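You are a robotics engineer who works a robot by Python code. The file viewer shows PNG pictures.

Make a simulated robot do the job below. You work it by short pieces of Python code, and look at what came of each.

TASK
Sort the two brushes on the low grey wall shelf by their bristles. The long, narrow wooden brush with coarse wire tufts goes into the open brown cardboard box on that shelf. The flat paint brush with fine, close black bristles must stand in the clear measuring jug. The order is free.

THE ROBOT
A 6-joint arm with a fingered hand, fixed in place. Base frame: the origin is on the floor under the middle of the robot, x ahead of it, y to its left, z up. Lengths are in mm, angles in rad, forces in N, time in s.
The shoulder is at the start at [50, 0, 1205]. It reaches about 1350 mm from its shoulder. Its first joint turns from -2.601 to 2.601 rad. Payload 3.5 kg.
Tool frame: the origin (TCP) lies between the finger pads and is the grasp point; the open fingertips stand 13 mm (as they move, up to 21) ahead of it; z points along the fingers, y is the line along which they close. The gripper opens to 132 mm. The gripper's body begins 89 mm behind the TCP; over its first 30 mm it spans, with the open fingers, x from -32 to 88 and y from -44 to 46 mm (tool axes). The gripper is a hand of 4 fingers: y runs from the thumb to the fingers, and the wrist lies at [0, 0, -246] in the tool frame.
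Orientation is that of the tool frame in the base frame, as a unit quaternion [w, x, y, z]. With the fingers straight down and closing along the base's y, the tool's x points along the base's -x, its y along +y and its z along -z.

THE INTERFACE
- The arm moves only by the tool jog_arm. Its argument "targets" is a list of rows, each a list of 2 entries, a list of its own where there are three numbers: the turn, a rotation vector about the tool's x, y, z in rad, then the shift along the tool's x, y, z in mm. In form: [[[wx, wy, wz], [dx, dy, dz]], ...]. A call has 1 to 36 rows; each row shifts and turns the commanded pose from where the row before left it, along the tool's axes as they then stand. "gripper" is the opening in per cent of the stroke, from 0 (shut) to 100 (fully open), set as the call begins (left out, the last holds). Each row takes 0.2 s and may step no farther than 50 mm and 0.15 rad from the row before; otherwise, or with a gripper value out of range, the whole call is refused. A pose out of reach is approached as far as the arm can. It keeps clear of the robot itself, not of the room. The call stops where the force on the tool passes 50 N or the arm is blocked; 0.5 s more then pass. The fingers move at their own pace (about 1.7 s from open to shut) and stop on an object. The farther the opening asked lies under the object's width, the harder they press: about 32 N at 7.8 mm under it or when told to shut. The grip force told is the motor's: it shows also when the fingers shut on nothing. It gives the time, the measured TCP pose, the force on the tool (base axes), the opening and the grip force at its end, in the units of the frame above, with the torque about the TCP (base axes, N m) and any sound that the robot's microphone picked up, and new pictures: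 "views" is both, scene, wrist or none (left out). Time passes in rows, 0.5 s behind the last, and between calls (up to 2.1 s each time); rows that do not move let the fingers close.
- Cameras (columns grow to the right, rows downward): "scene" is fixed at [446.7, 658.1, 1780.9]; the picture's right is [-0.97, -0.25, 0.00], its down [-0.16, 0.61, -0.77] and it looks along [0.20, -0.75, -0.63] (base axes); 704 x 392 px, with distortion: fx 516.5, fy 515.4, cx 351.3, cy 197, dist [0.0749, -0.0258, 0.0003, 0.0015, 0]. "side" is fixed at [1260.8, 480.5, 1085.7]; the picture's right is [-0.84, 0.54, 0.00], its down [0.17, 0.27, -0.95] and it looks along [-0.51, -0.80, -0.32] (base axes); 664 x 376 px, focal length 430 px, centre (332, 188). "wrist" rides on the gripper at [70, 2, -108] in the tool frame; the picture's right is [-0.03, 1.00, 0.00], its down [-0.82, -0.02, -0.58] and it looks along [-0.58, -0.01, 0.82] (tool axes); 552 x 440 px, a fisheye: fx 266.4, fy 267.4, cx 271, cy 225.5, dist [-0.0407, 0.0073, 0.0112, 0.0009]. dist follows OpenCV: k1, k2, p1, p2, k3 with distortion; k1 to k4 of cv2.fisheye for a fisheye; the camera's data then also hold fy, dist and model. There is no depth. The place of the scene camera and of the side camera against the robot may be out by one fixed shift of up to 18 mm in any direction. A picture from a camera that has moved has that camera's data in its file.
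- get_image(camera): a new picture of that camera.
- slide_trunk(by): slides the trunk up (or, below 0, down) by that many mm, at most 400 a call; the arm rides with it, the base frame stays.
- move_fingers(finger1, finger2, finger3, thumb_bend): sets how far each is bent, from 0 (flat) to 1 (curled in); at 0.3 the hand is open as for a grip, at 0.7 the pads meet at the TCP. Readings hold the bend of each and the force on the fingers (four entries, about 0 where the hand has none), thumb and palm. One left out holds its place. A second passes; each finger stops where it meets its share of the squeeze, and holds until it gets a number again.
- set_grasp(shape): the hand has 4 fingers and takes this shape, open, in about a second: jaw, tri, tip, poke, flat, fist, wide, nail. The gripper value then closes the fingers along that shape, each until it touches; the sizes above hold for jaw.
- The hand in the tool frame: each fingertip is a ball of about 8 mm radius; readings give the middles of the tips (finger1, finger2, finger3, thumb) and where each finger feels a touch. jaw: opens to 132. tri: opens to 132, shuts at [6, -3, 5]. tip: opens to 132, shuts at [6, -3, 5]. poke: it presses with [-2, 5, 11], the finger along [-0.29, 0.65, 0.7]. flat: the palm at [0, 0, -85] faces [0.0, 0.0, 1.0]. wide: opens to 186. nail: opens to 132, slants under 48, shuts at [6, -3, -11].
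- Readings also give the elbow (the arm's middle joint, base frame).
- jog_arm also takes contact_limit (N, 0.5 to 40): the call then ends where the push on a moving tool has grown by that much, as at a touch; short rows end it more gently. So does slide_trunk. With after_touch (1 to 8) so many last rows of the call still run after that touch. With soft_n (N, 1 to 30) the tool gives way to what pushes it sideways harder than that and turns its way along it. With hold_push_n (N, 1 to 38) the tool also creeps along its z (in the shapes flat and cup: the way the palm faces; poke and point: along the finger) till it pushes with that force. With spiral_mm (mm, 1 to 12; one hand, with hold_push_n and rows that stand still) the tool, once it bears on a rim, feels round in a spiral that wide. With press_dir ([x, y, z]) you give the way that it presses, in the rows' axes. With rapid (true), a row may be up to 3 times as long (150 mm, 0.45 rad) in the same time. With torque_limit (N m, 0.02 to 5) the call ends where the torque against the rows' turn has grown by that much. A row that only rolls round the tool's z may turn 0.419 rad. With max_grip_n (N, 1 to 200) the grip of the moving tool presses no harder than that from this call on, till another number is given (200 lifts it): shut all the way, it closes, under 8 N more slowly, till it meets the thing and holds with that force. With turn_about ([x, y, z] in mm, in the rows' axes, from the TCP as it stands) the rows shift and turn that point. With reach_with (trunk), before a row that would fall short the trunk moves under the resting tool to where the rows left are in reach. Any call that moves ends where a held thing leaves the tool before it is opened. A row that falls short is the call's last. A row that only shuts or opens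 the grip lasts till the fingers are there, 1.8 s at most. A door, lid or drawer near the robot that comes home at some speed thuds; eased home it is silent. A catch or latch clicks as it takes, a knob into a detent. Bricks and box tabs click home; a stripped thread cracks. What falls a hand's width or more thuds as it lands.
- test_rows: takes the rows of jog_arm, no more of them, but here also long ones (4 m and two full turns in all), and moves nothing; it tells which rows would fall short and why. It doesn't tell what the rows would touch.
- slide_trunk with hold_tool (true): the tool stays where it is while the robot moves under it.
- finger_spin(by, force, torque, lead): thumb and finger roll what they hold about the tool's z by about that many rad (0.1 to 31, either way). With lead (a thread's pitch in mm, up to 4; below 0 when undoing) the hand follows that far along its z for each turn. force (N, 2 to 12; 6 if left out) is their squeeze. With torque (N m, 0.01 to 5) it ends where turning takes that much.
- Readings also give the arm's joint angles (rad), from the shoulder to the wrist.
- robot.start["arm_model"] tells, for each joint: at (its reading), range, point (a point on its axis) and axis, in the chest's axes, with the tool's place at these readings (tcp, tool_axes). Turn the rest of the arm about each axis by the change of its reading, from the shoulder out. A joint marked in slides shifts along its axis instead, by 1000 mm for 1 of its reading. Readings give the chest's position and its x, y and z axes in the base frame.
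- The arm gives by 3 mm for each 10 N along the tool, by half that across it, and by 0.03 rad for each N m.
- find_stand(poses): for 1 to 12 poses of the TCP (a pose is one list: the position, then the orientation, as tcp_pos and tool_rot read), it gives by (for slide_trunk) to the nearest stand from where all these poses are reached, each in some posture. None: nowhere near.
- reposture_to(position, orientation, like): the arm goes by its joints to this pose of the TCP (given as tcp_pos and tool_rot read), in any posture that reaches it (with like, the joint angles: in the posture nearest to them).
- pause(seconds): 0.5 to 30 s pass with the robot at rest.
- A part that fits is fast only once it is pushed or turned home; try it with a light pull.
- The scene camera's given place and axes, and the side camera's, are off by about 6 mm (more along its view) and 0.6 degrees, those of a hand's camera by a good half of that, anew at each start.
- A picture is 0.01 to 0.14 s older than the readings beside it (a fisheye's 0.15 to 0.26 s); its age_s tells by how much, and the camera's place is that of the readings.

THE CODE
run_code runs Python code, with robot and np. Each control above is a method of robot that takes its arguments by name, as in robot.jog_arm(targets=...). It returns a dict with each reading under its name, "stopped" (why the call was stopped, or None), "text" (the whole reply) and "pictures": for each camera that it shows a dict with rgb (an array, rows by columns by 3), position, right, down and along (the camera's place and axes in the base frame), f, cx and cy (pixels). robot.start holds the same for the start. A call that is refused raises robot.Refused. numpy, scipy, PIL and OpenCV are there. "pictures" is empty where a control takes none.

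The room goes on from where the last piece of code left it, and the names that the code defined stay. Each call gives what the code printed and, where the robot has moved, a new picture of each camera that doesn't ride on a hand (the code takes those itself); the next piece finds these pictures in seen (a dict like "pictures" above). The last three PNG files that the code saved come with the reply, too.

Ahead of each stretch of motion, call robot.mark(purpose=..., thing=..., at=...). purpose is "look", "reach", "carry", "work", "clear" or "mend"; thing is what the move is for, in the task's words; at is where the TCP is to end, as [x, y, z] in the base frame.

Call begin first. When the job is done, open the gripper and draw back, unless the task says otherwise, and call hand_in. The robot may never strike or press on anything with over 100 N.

Request:
begin()

```text
The code runs in /workdir/runs/start0.
time_s: 0.0
tcp_pos: [688.1, 128.6, 957.6]
tool_rot: [0.0, 0.0, 1.0, 0.0]
contact_force: [-0.2, 0.4, -0.1]
moment: [0.04, 0.01, -0.01]
width: 131.7
gripper_force: 0.1
shape: jaw
bend: [0.3, 0.3, 0.3, 0.3]
finger forces: [0.0, 0.0, 0.0, 0.1, 0.0, 0.1]
fingertips: [[17.8, 73.2, 4.7], [-18.2, 74.0, 5.6], [-18.5, -74.0, 4.6], [18.5, -74.1, 5.1]]
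joint angles: [-0.201, 0.0, 0.086, 0.086, 0.0, -1.571, -1.37]
elbow: [588.3, 113.2, 1204.2]
trunk travel left (down, up): [-870.0, 100.0]
chest position: [-0.6, 0.2, 1205.0]
chest axes: [[1.0, 0.0, 0.0], [0.0, 1.0, 0.0], [0.0, 0.0, 1.0]]
at 0 s; pictures: scene, side
```

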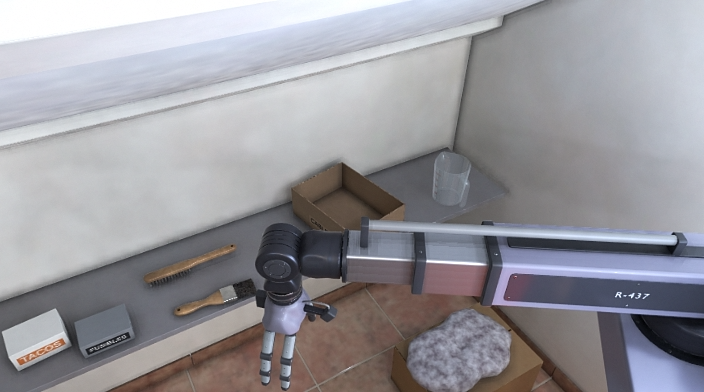

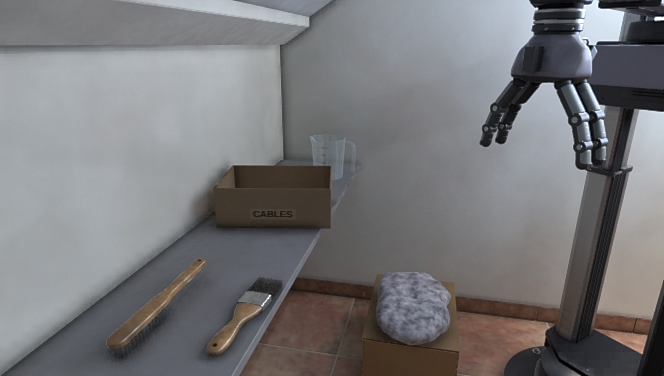

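```python
import numpy as np, cv2
from PIL import Image
s=robot.start
print(s.keys())
for k,v in s.items():
    if k not in('pictures','text'): print(k,v)
for c,p in s['pictures'].items():
    print(c,{k:v for k,v in p.items() if k!='rgb'})
def up(p,name,box=None,k=3):
    im=Image.fromarray(p['rgb'])
    if box: im=im.crop(box)
    im=im.resize((im.width*k,im.height*k),Image.BICUBIC); im.save(name)
up(s['pictures']['scene'],'a.png',k=2)
up(s['pictures']['side'],'b.png',k=2)
w=robot.get_image(camera='wrist')
print(w.keys())
pw=w['pictures']['wrist'];print({k:v for k,v in pw.items() if k!='rgb'})
up(pw,'c.png',k=2)
```

```text
dict_keys(['stopped', 'text', 'time_s', 'tcp_pos', 'tool_rot', 'contact_force', 'moment', 'width', 'gripper_force', 'shape', 'bend', 'finger forces', 'fingertips', 'joint angles', 'elbow', 'trunk travel left (down, up)', 'chest position', 'chest axes', 'pictures', 'arm_model'])
stopped None
time_s 0.0
tcp_pos [688.1, 128.6, 957.6]
tool_rot [0.0, 0.0, 1.0, 0.0]
contact_force [-0.2, 0.4, -0.1]
moment [0.04, 0.01, -0.01]
width 131.7
gripper_force 0.1
shape jaw
bend [0.3, 0.3, 0.3, 0.3]
finger forces [0.0, 0.0, 0.0, 0.1, 0.0, 0.1]
fingertips [[17.8, 73.2, 4.7], [-18.2, 74.0, 5.6], [-18.5, -74.0, 4.6], [18.5, -74.1, 5.1]]
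joint angles [-0.201, 0.0, 0.086, 0.086, 0.0, -1.571, -1.37]
elbow [588.3, 113.2, 1204.2]
trunk travel left (down, up) [-870.0, 100.0]
chest position [-0.6, 0.2, 1205.0]
chest axes [[1.0, 0.0, 0.0], [0.0, 1.0, 0.0], [0.0, 0.0, 1.0]]
arm_model {'at': [-0.20106, 0.0, 0.08535, 0.08535, 0.0, -1.5708, -1.36973], 'range': [[-2.56563, 2.56563], [0.0, 0.0], [0.0, 0.31416], [0.0, 0.31416], [-2.86234, 2.86234], [-2.00713, 2.00713], [-3.00197, 3.00197]], 'point': [[50.0, 0.0, -110.0], [50.0, 0.0, 0.0], [486.5, 89.0, 0.0], [589.7, 110.0, 0.0], [589.7, 110.0, 0.0], [687.7, 130.0, 0.0], [687.7, 130.0, -65.0]], 'axis': [[0.0, 0.0, -1.0], [0.0, 0.0, 0.0], [0.9799, 0.1997, 0.0], [0.9799, 0.1997, 0.0], [0.9799, 0.1997, 0.0], [0.1997, -0.9798, 0.0], [0.0, -0.0001, -1.0]], 'slides': [False, False, True, True, False, False, False], 'tcp': [687.7, 130.0, -246.3], 'tool_axes': [[-1.0, 0.0, 0.0], [0.0, 1.0, -0.0001], [0.0, -0.0001, -1.0]]}
scene {'position': array([ 446.7,  658.1, 1780.9]), 'right': array([-0.9672, -0.2539,  0.    ]), 'down': array([-0.1606,  0.612 , -0.7744]), 'along': array([ 0.1966, -0.749 , -0.6327]), 'f': 516.5, 'cx': 351.3, 'cy': 197.0, 'fy': 515.4, 'dist': array([ 0.0749, -0.0258,  0.0003,  0.0015,  0.    ]), 'model': 'radial', 'age_s': 0.046}
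wrist {'position': array([ 617.5,  132.7, 1068.6]), 'right': array([ 2.490e-02,  9.997e-01, -5.000e-04]), 'down': array([ 0.8156, -0.02  ,  0.5783]), 'along': array([ 0.5781, -0.0148, -0.8158]), 'f': 266.4, 'cx': 271.0, 'cy': 225.5, 'fy': 267.4, 'dist': array([-0.0407,  0.0073,  0.0112,  0.0009]), 'model': 'fisheye', 'age_s': 0.174}
side {'position': array([1260.8,  480.5, 1085.7]), 'right': array([-0.8422,  0.5392,  0.    ]), 'down': array([ 0.1722,  0.269 , -0.9476]), 'along': array([-0.511 , -0.7981, -0.3194]), 'f': 429.6, 'cx': 332.0, 'cy': 188.0, 'age_s': 0.097}
dict_keys(['stopped', 'text', 'taken', 'pictures'])
{'position': array([ 617.5,  132.7, 1068.6]), 'right': array([ 2.490e-02,  9.997e-01, -5.000e-04]), 'down': array([ 0.8156, -0.02  ,  0.5783]), 'along': array([ 0.5781, -0.0148, -0.8158]), 'f': 266.4, 'cx': 271.0, 'cy': 225.5, 'fy': 267.4, 'dist': array([-0.0407,  0.0073,  0.0112,  0.0009]), 'model': 'fisheye', 'age_s': 0.174}
at 0 s; pictures: a.png, b.png, c.png
```

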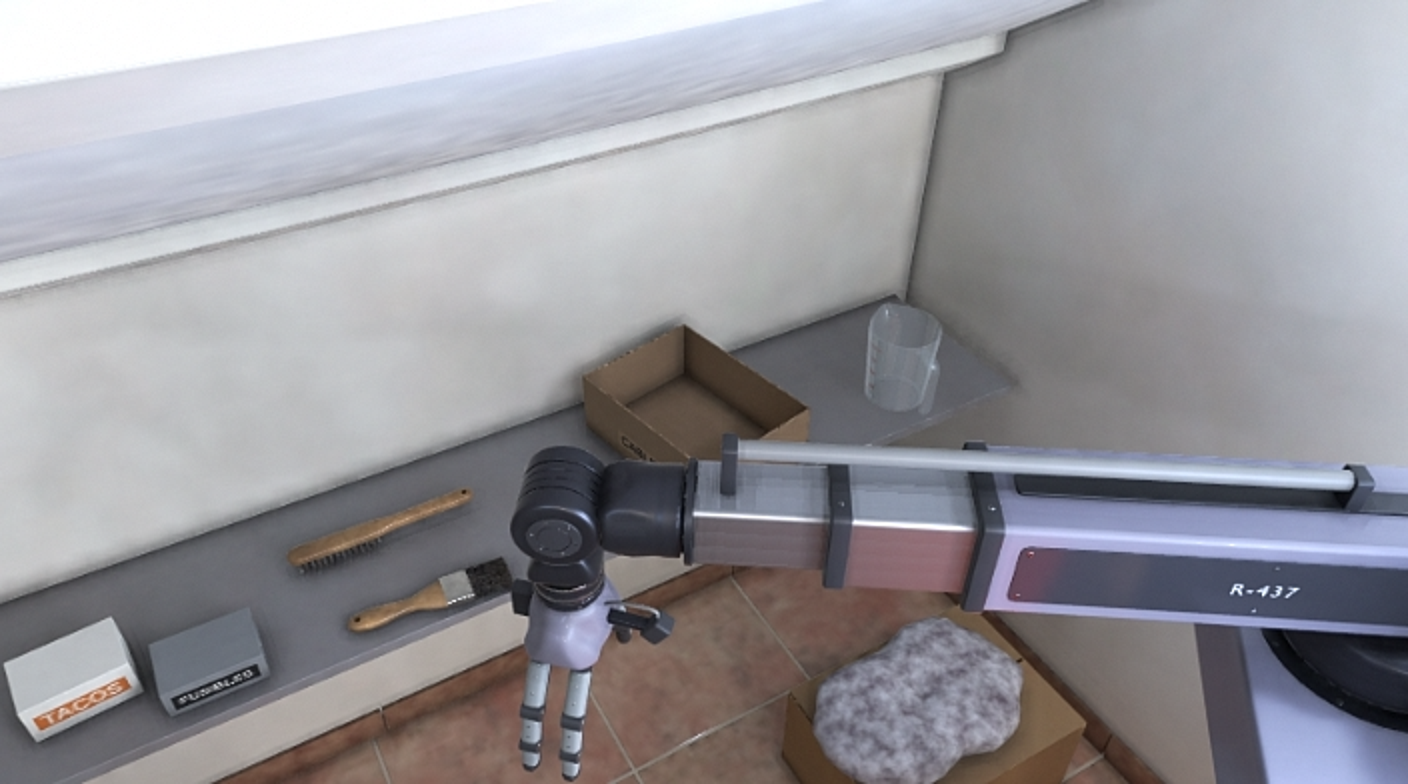

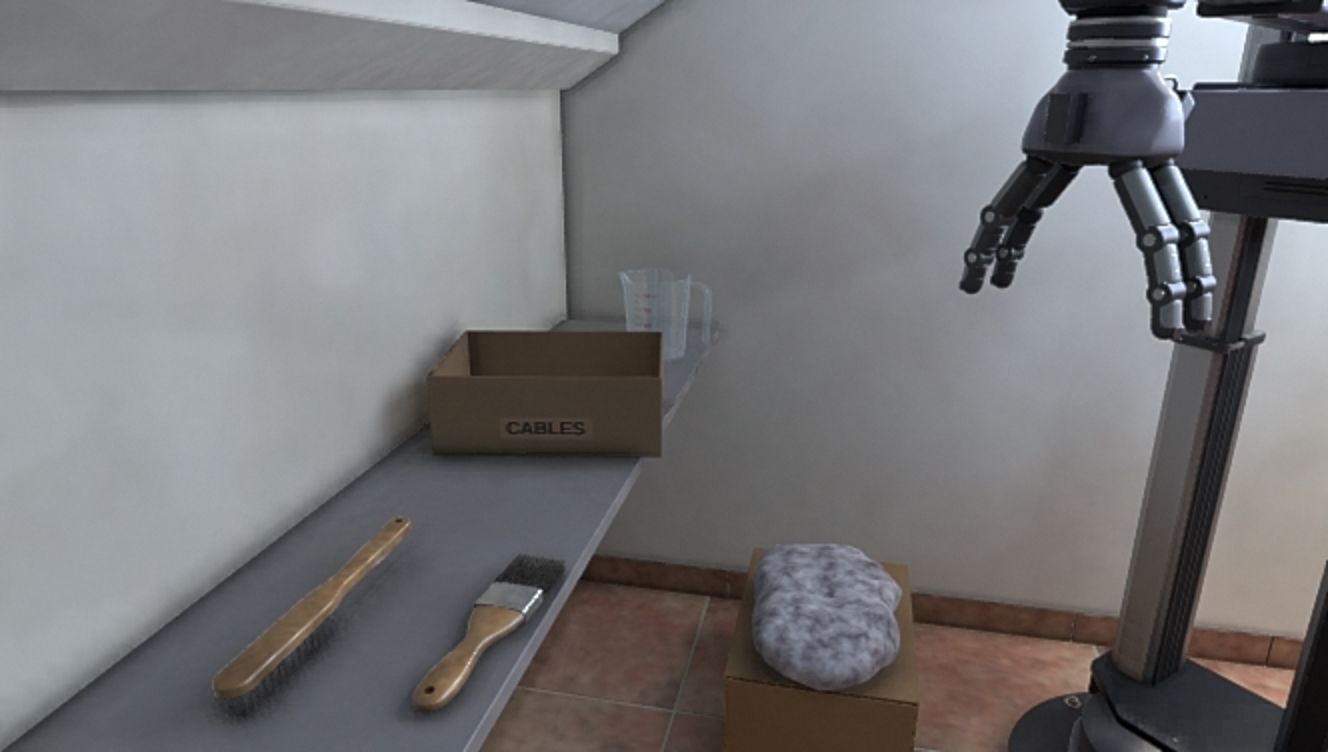

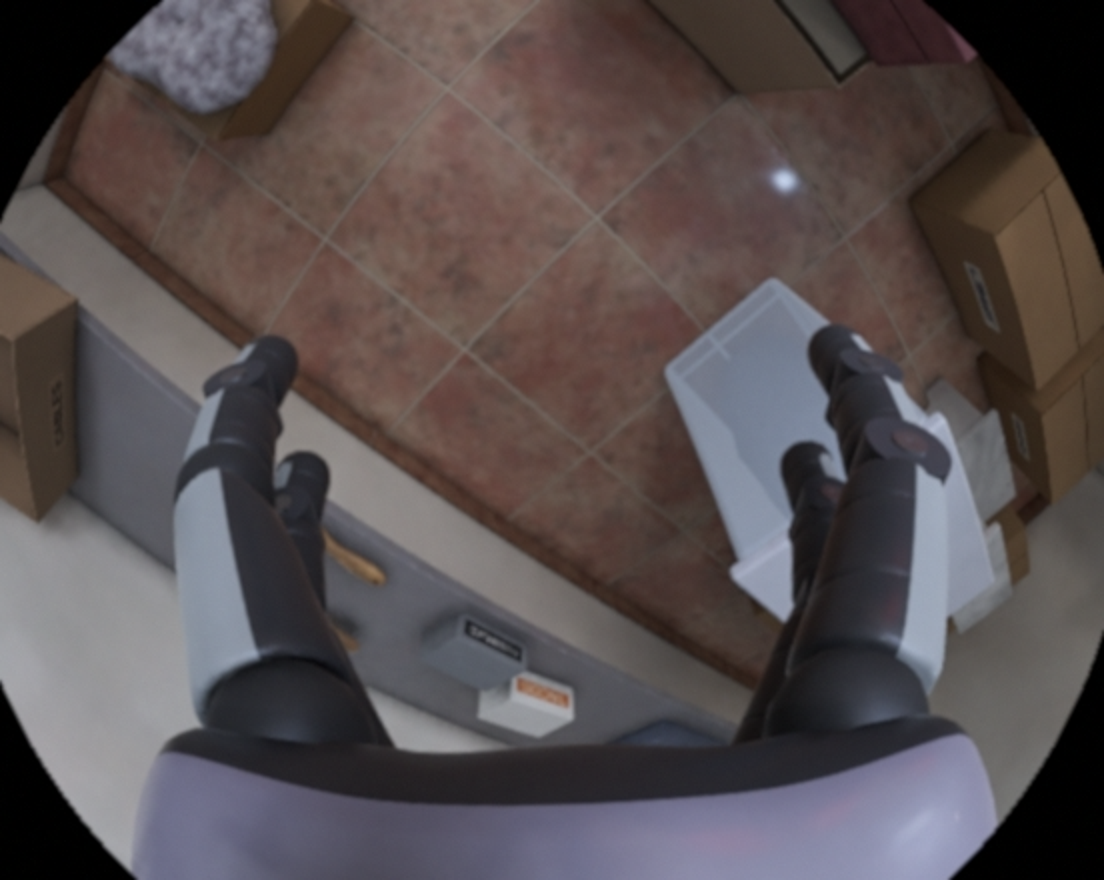

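```python
P0=s['pictures']
def crop(p,box,k,name=None,grid=10,gamma=1.0):
    from PIL import ImageDraw
    a=p['rgb'].astype(float)/255
    a=(a**gamma*255).clip(0,255).astype(np.uint8)
    im=Image.fromarray(a).crop(box)
    im=im.resize((im.width*k,im.height*k),Image.BICUBIC)
    d=ImageDraw.Draw(im)
    for x in range((box[0]//grid+1)*grid,box[2],grid):
        X=(x-box[0]+0.5)*k; d.line([X,0,X,6],fill=(255,255,0)); 
        if x%(2*grid)==0: d.text((X-8,8),str(x),fill=(255,255,0))
    for y in range((box[1]//grid+1)*grid,box[3],grid):
        Y=(y-box[1]+0.5)*k; d.line([0,Y,6,Y],fill=(255,255,0)); 
        if y%(2*grid)==0: d.text((8,Y-5),str(y),fill=(255,255,0))
    if name: im.save(name)
    return im
crop(P0['scene'],(130,230,280,330),8,'a.png',gamma=0.8)
crop(P0['side'],(90,245,300,370),6,'b.png',gamma=0.8)
crop(P0['scene'],(280,135,520,245),6,'c.png',gamma=0.8)
```

```text
at 0 s; pictures: a.png, b.png, c.png
```

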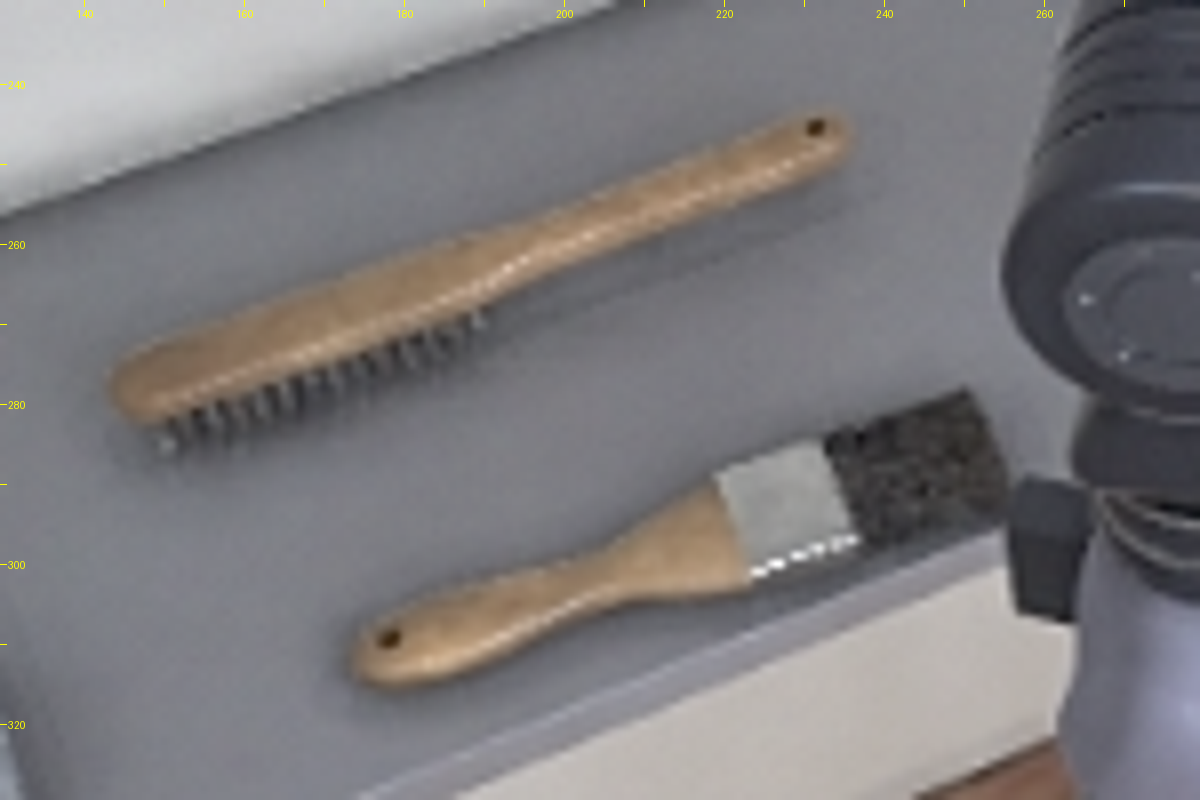

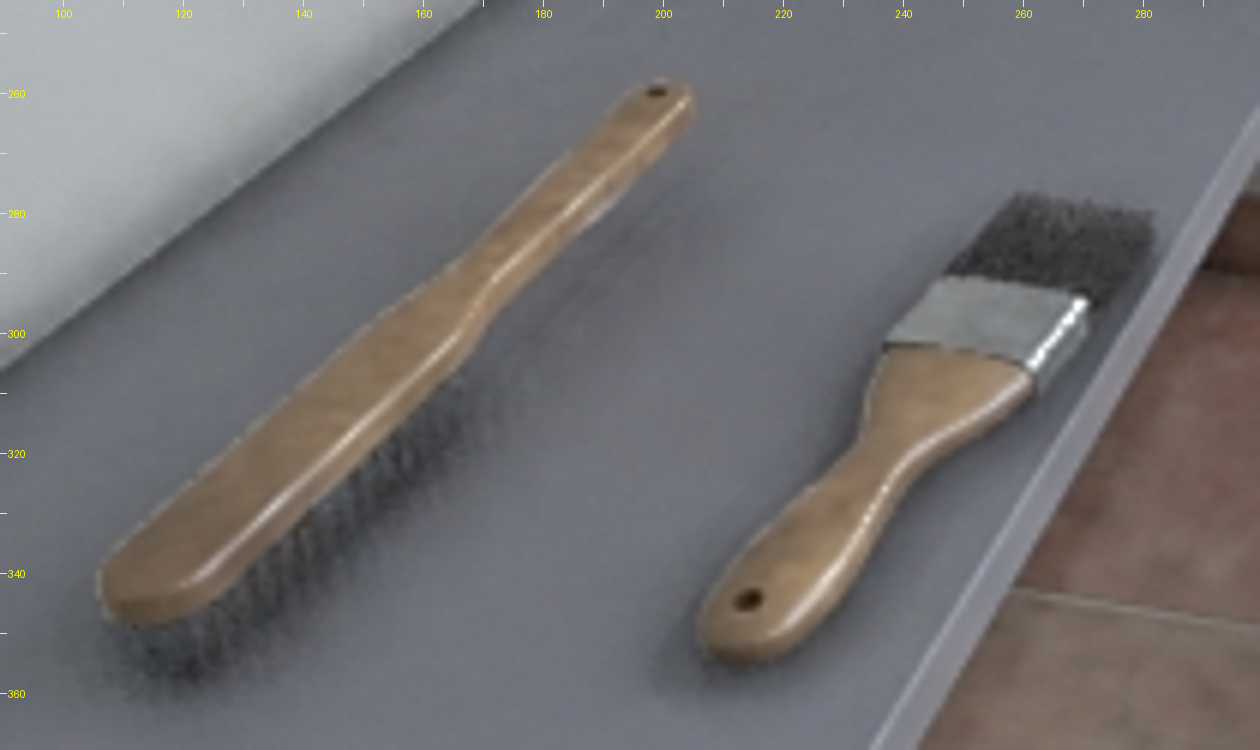

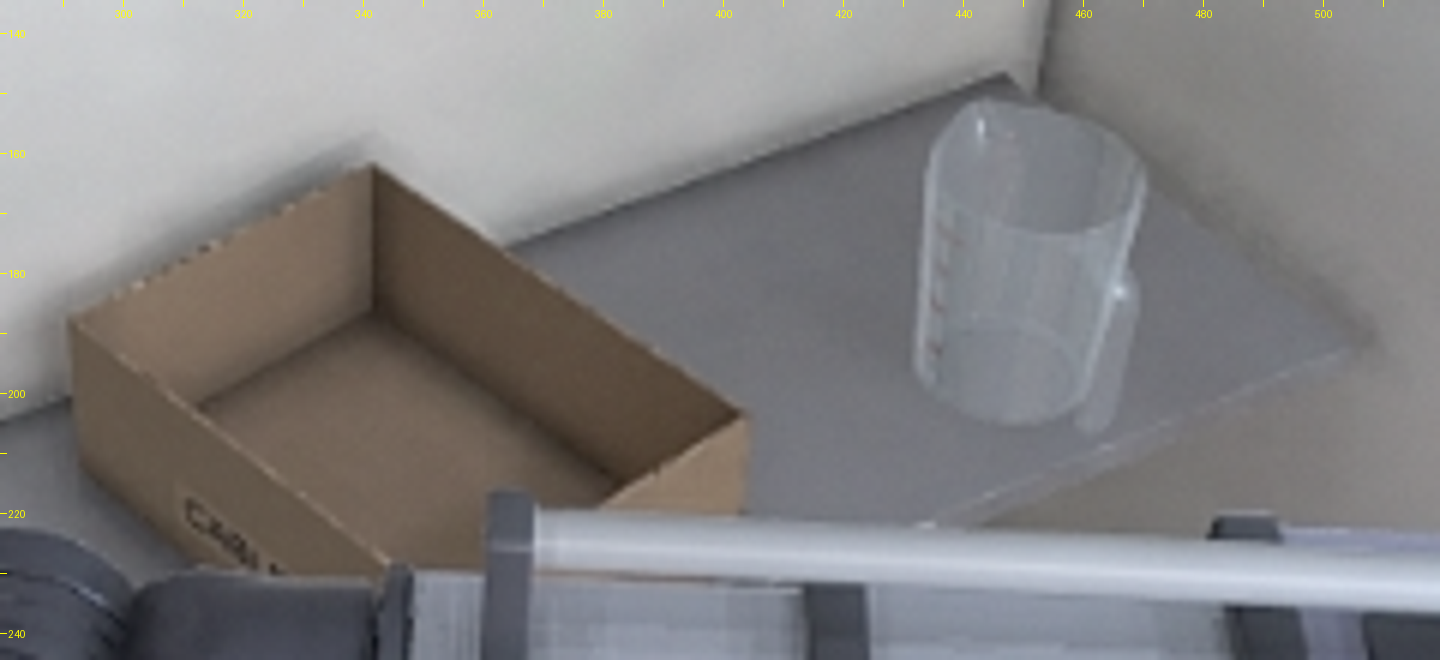

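```python
crop(P0['side'],(200,120,380,240),7,'a.png',gamma=0.7)
crop(P0['side'],(470,60,630,180),7,'b.png',gamma=0.7)
crop(P0['scene'],(240,280,350,392),8,'c.png',gamma=0.7)
```

```text
at 0 s; pictures: a.png, b.png, c.png
```

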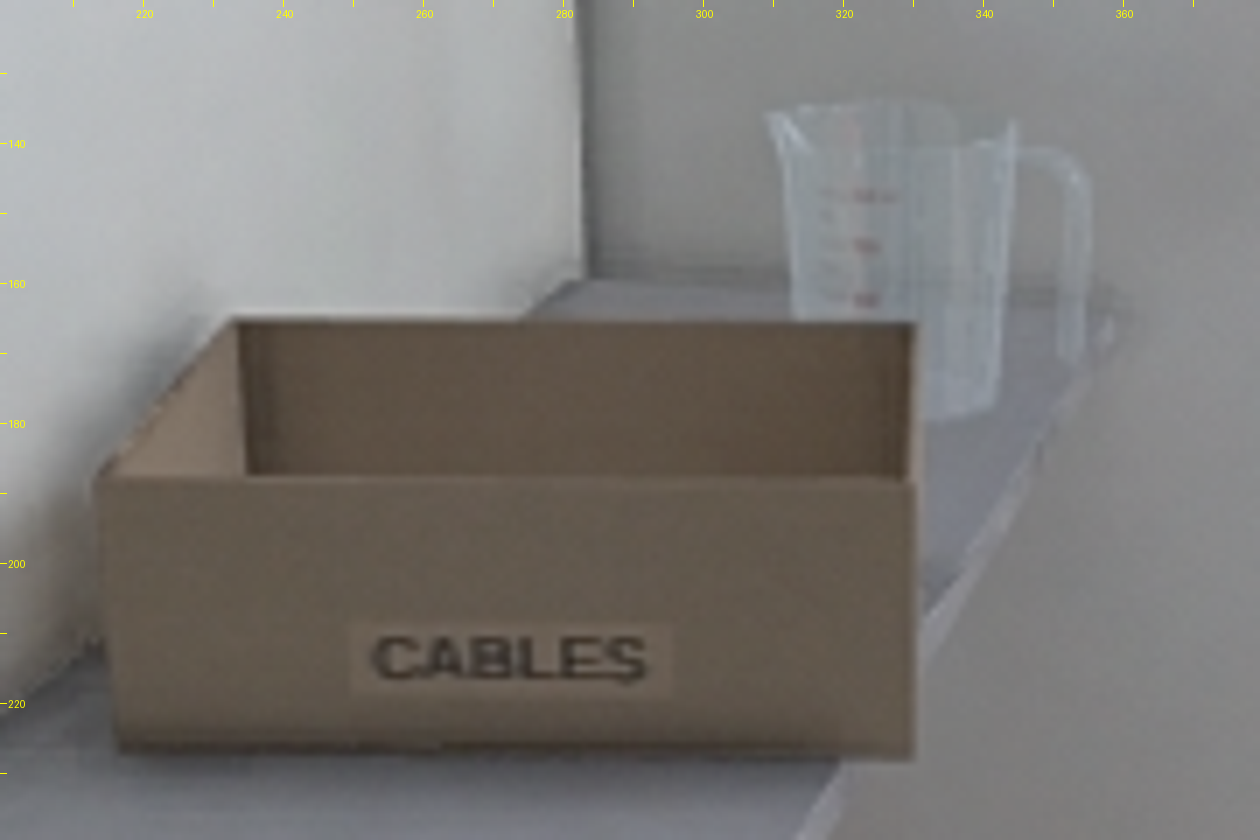

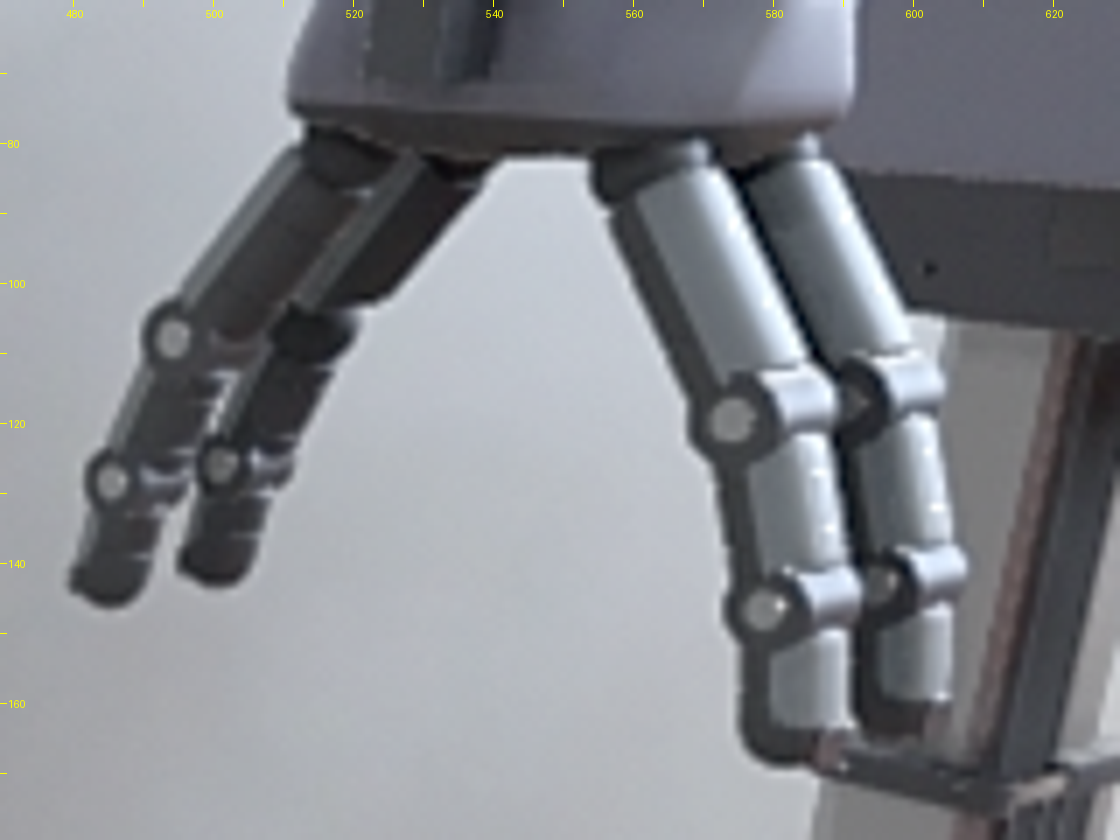

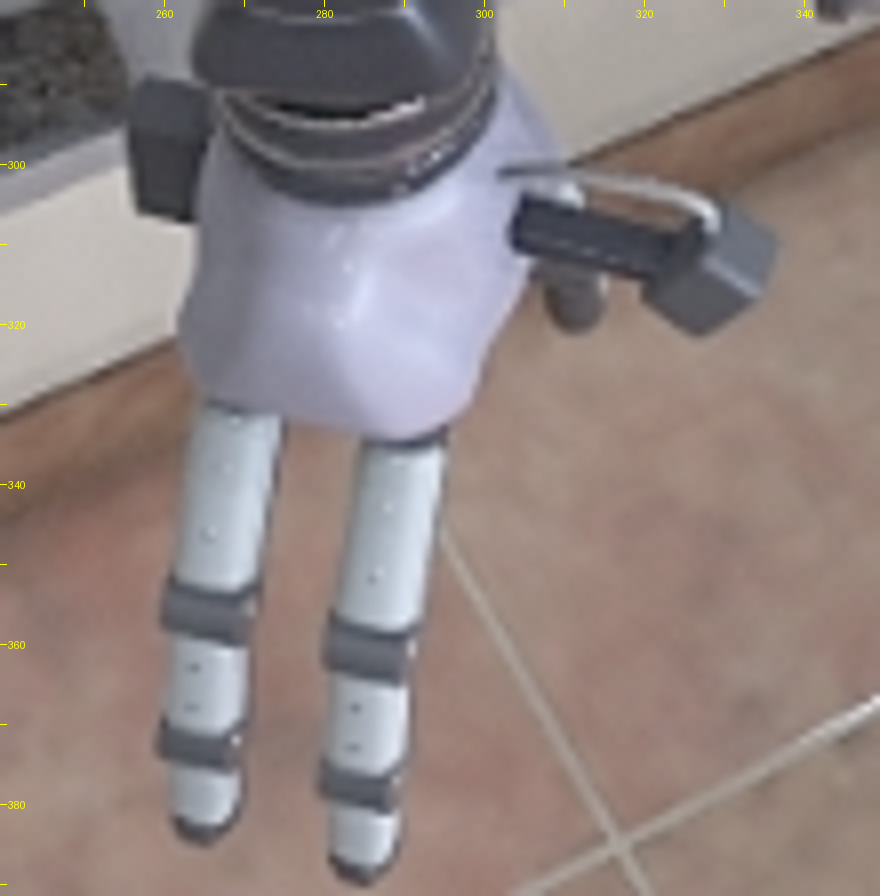

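```python
from scipy.spatial.transform import Rotation as Rot
from scipy.optimize import least_squares
def Rq(q): return Rot.from_quat([q[1],q[2],q[3],q[0]]).as_matrix()
def Kof(p): return np.array([[p['f'],0,p['cx']],[0,p.get('fy',p['f']),p['cy']],[0,0,1.]])
def Rc(p):
    M=np.array([p['right'],p['down'],p['along']]); u,_,vt=np.linalg.svd(M); return u@vt
def proj(p,X):
    X=np.atleast_2d(np.array(X,float)); c=(X-p['position'])@Rc(p).T
    m=p.get('model')
    if m=='fisheye':
        r=np.hypot(c[:,0],c[:,1]); th=np.arctan2(r,c[:,2]); k=p['dist']
        td=th*(1+k[0]*th**2+k[1]*th**4+k[2]*th**6+k[3]*th**8)
        return np.c_[p['f']*td*c[:,0]/r+p['cx'],p['fy']*td*c[:,1]/r+p['cy']]
    d=p.get('dist',np.zeros(5))
    return cv2.projectPoints(c,np.zeros(3),np.zeros(3),Kof(p),np.array(d,float))[0][:,0]
def ray(p,uv):
    uv=np.array(uv,float).reshape(1,1,2)
    if p.get('model')=='fisheye':
        x=(uv[0,0,0]-p['cx'])/p['f']; y=(uv[0,0,1]-p['cy'])/p['fy']; td=np.hypot(x,y);k=p['dist'];th=td
        for i in range(30): th=td/(1+k[0]*th**2+k[1]*th**4+k[2]*th**6+k[3]*th**8)
        d=np.array([np.sin(th)*x/td,np.sin(th)*y/td,np.cos(th)])
    else:
        n=cv2.undistortPoints(uv,Kof(p),np.array(p.get('dist',np.zeros(5)),float))[0,0]; d=np.array([n[0],n[1],1])
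    d=Rc(p).T@d; return d/np.linalg.norm(d)
def tri(obs):
    A=np.zeros((3,3));b=np.zeros(3)
    for p,uv in obs:
        d=ray(p,uv);M=np.eye(3)-np.outer(d,d);A+=M;b+=M@p['position']
    X=np.linalg.solve(A,b)
    return X,[np.round(proj(p,X)[0]-uv,1) for p,uv in obs]
def onz(p,uv,z):
    d=ray(p,uv); return p['position']+d*(z-p['position'][2])/d[2]
def px(box,k,X,Y): return (box[0]+X/k-0.5,box[1]+Y/k-0.5)
sc,sd,wr=P0['scene'],P0['side'],P0['wrist']
A=lambda X,Y:px((130,230),8,X,Y); B=lambda X,Y:px((90,245),6,X,Y); C=lambda X,Y:px((280,135),6,X,Y); D=lambda X,Y:px((200,120),7,X,Y)
pts={
'wire_hole':(A(816,127),B(656,92)),
'paint_hole':(A(389,638),B(748,600)),
'ferr_back_wall':(A(714,476),B(886,343)),
'ferr_front_wall':(A(820,440),B(940,279)),
'ferr_back_edge':(A(752,574),B(1032,370)),
'ferr_front_edge':(A(856,539),B(1084,300)),
'brist_wall':(A(968,390),B(1015,194)),
'box_wall_near':(C(68,319),D(96,478)),
'box_wall_far':(C(373,164),D(233,320)),
'box_edge_far':(C(748,412),D(917,323)),
'box_wall_near_bot':(C(80,465),D(119,752)),
'spout':(C(980,102),D(768,114)),
'shelf_corner_edge':(C(1368,340),D(1125,312)),
'shelf_corner_wall':(C(1003,73),D(580,280)),
}
np.set_printoptions(precision=1,suppress=True)
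for k,(a,b) in pts.items():
    print(k,*tri([(sc,a),(sd,b)]))
R0=Rq(s['tool_rot']);T0=np.array(s['tcp_pos'])
tips=np.array(s['fingertips'])@R0.T+T0
print(tips); print(proj(sc,tips)); print(proj(sd,tips)); print(proj(wr,tips))
E=lambda X,Y:px((470,60),7,X,Y);F=lambda X,Y:px((240,280),8,X,Y)
print('side obs',E(895,700),E(787,728),E(110,570),E(217,551))
print('scene obs',F(362,850),F(204,810),F(576,304))
```

```text
wire_hole [1073.1 -323.1  677. ] [array([1. , 2.7]), array([-3.1, -3.1])]
paint_hole [1121.1  -84.   653.3] [array([0.6, 3.2]), array([-3.7, -4.3])]
ferr_back_wall [1048.7 -177.1  651.4] [array([0.7, 2.9]), array([-3.1, -3.4])]
ferr_front_wall [1021.  -203.1  650. ] [array([0.7, 2.7]), array([-2.8, -3.1])]
ferr_back_edge [1017.3 -140.9  651.1] [array([0.6, 2.9]), array([-3. , -3.4])]
ferr_front_edge [ 989.3 -163.8  652.1] [array([0.5, 2.6]), array([-2.7, -2.9])]
brist_wall [ 980.1 -238.6  649.6] [array([0.7, 2.6]), array([-2.6, -2.8])]
box_wall_near [ 962.6 -553.9  745. ] [array([1.1, 2.4]), array([-2.4, -2.4])]
box_wall_far [ 843.5 -736.4  743.3] [array([1. , 2.2]), array([-2., -2.])]
box_edge_far [ 597.4 -573.3  742.6] [array([0.8, 2.3]), array([-1.7, -1.8])]
box_wall_near_bot [ 964.  -554.6  638.3] [array([1.1, 2.7]), array([-2.7, -2.7])]
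spout [ 514.8 -842.6  775.8] [array([0.6, 1.5]), array([-1. , -1.1])]
shelf_corner_edge [ 275.1 -860.1  633.3] [array([0.7, 2.2]), array([-1.4, -1.5])]
shelf_corner_wall [  512.  -1080.8   637.9] [array([0.9, 2.2]), array([-1.6, -1.7])]
[[670.3 201.8 952.9]
 [706.3 202.6 952. ]
 [706.6  54.6 953. ]
 [669.6  54.5 952.5]]
[[293.8 383.6]
 [274.3 379.6]
 [301.8 312.9]
 [319.6 316.9]]
[[595.1 149.5]
 [580.7 153.9]
 [485.1 133.6]
 [500.3 131.4]]
[[405.8 177.1]
 [392.7 231.6]
 [145.4 237.8]
 [128.1 182.4]]
side obs (597.3571428571429, 159.5) (581.9285714285714, 163.5) (485.2142857142857, 140.92857142857144) (500.5, 138.21428571428572)
scene obs (284.75, 385.75) (265.0, 380.75) (311.5, 317.5)
at 0 s; pictures: none, as the robot has not moved
```

```python
crop(wr,(0,0,200,280),4,'a.png',gamma=0.6)
crop(wr,(130,200,400,390),5,'b.png',gamma=0.6)
crop(sc,(0,280,220,392),6,'c.png',gamma=0.8)
```

```text
at 0 s; pictures: a.png, b.png, c.png
```

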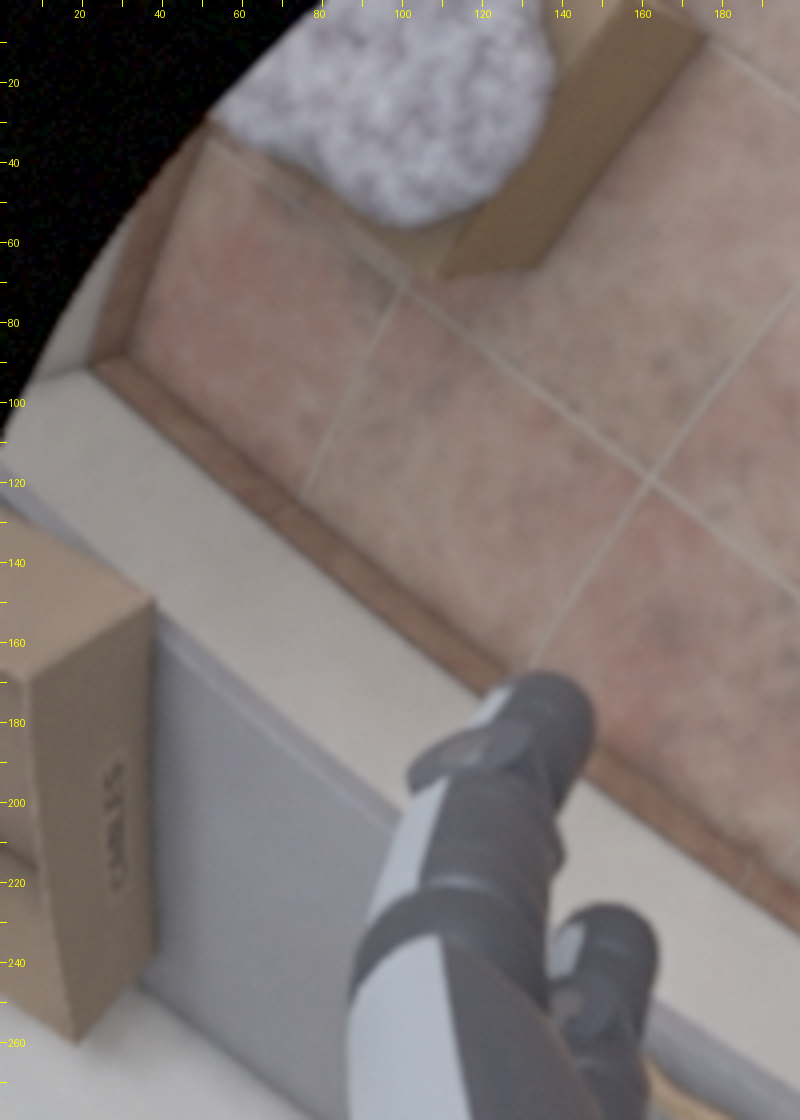

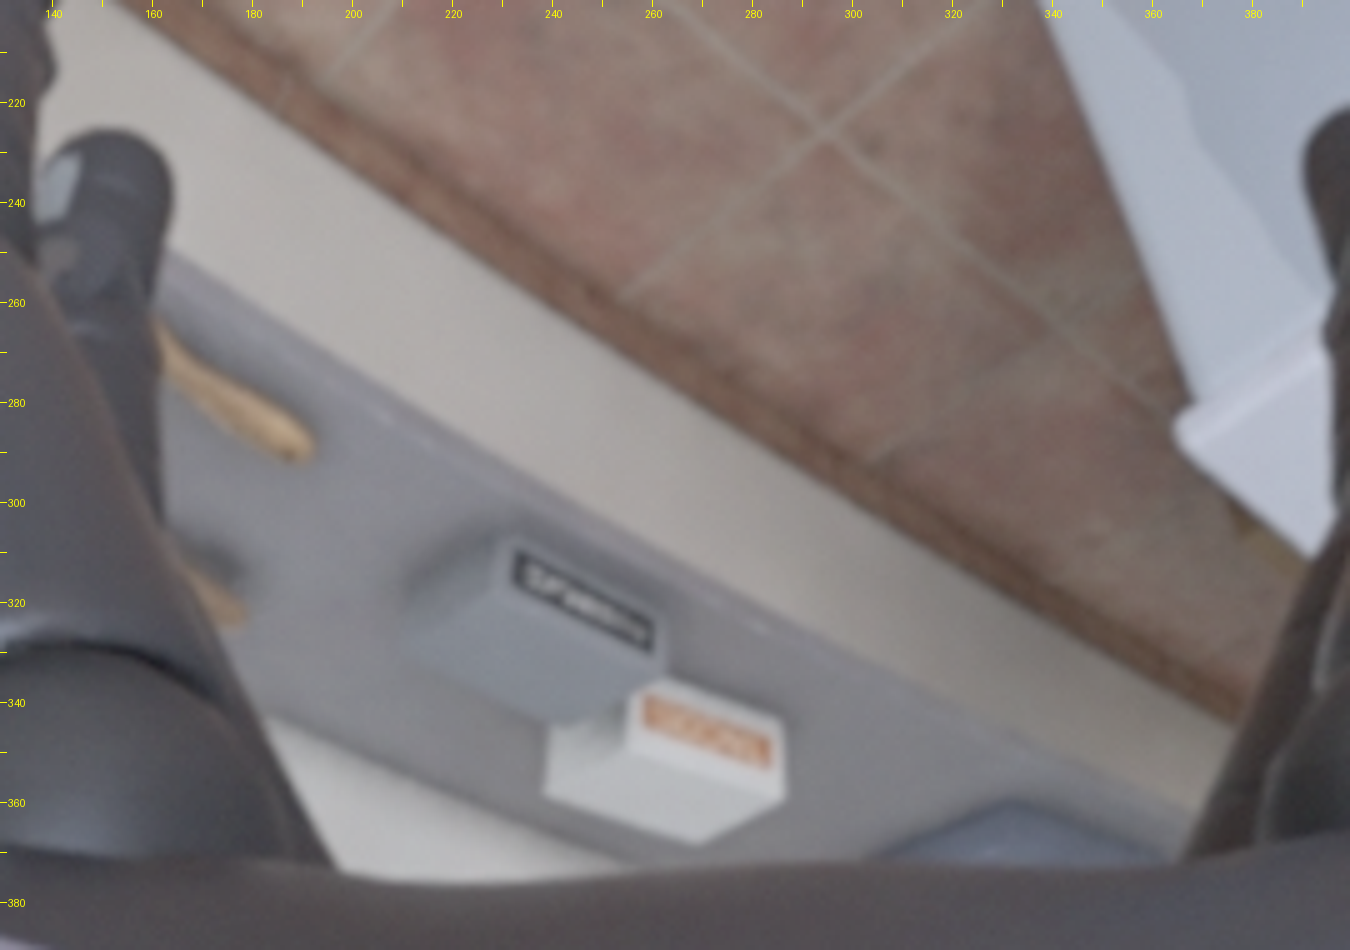

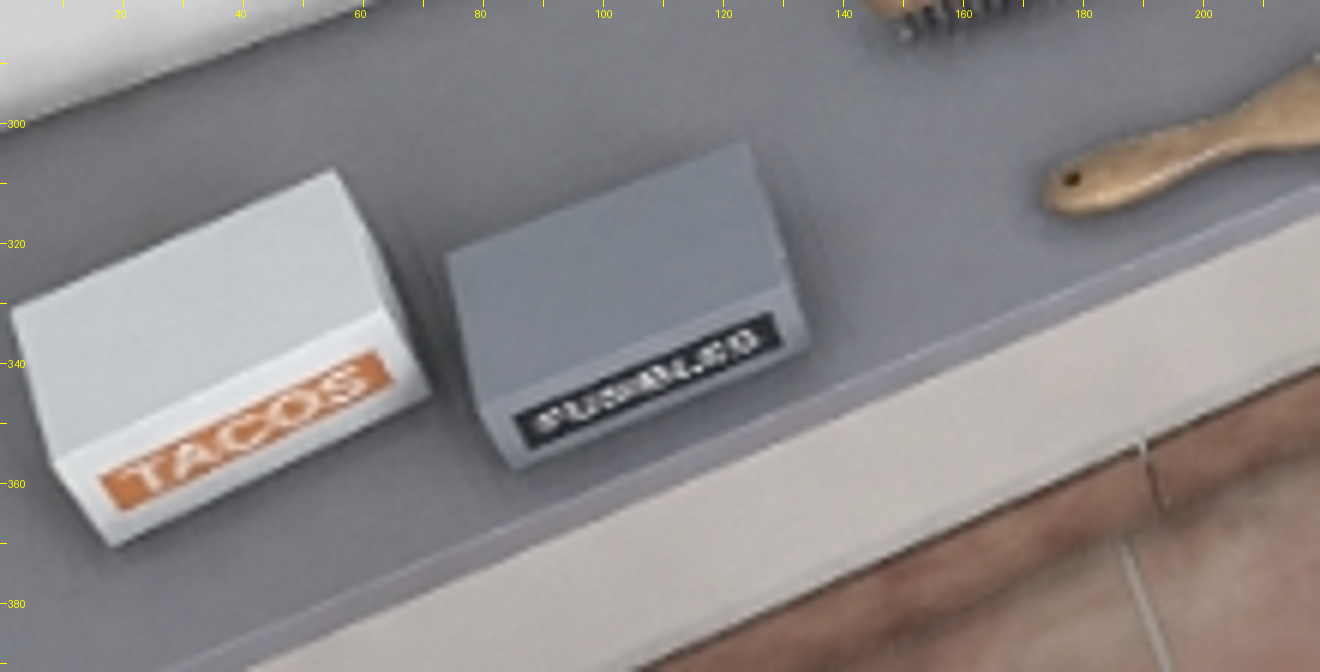

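```python
crop(sc,(290,270,570,392),5,'a.png',gamma=0.8)
crop(sd,(240,255,480,376),6,'b.png',gamma=0.6)
crop(wr,(80,140,480,280),3,'c.png',gamma=0.5)
```

```text
at 0 s; pictures: a.png, b.png, c.png
```

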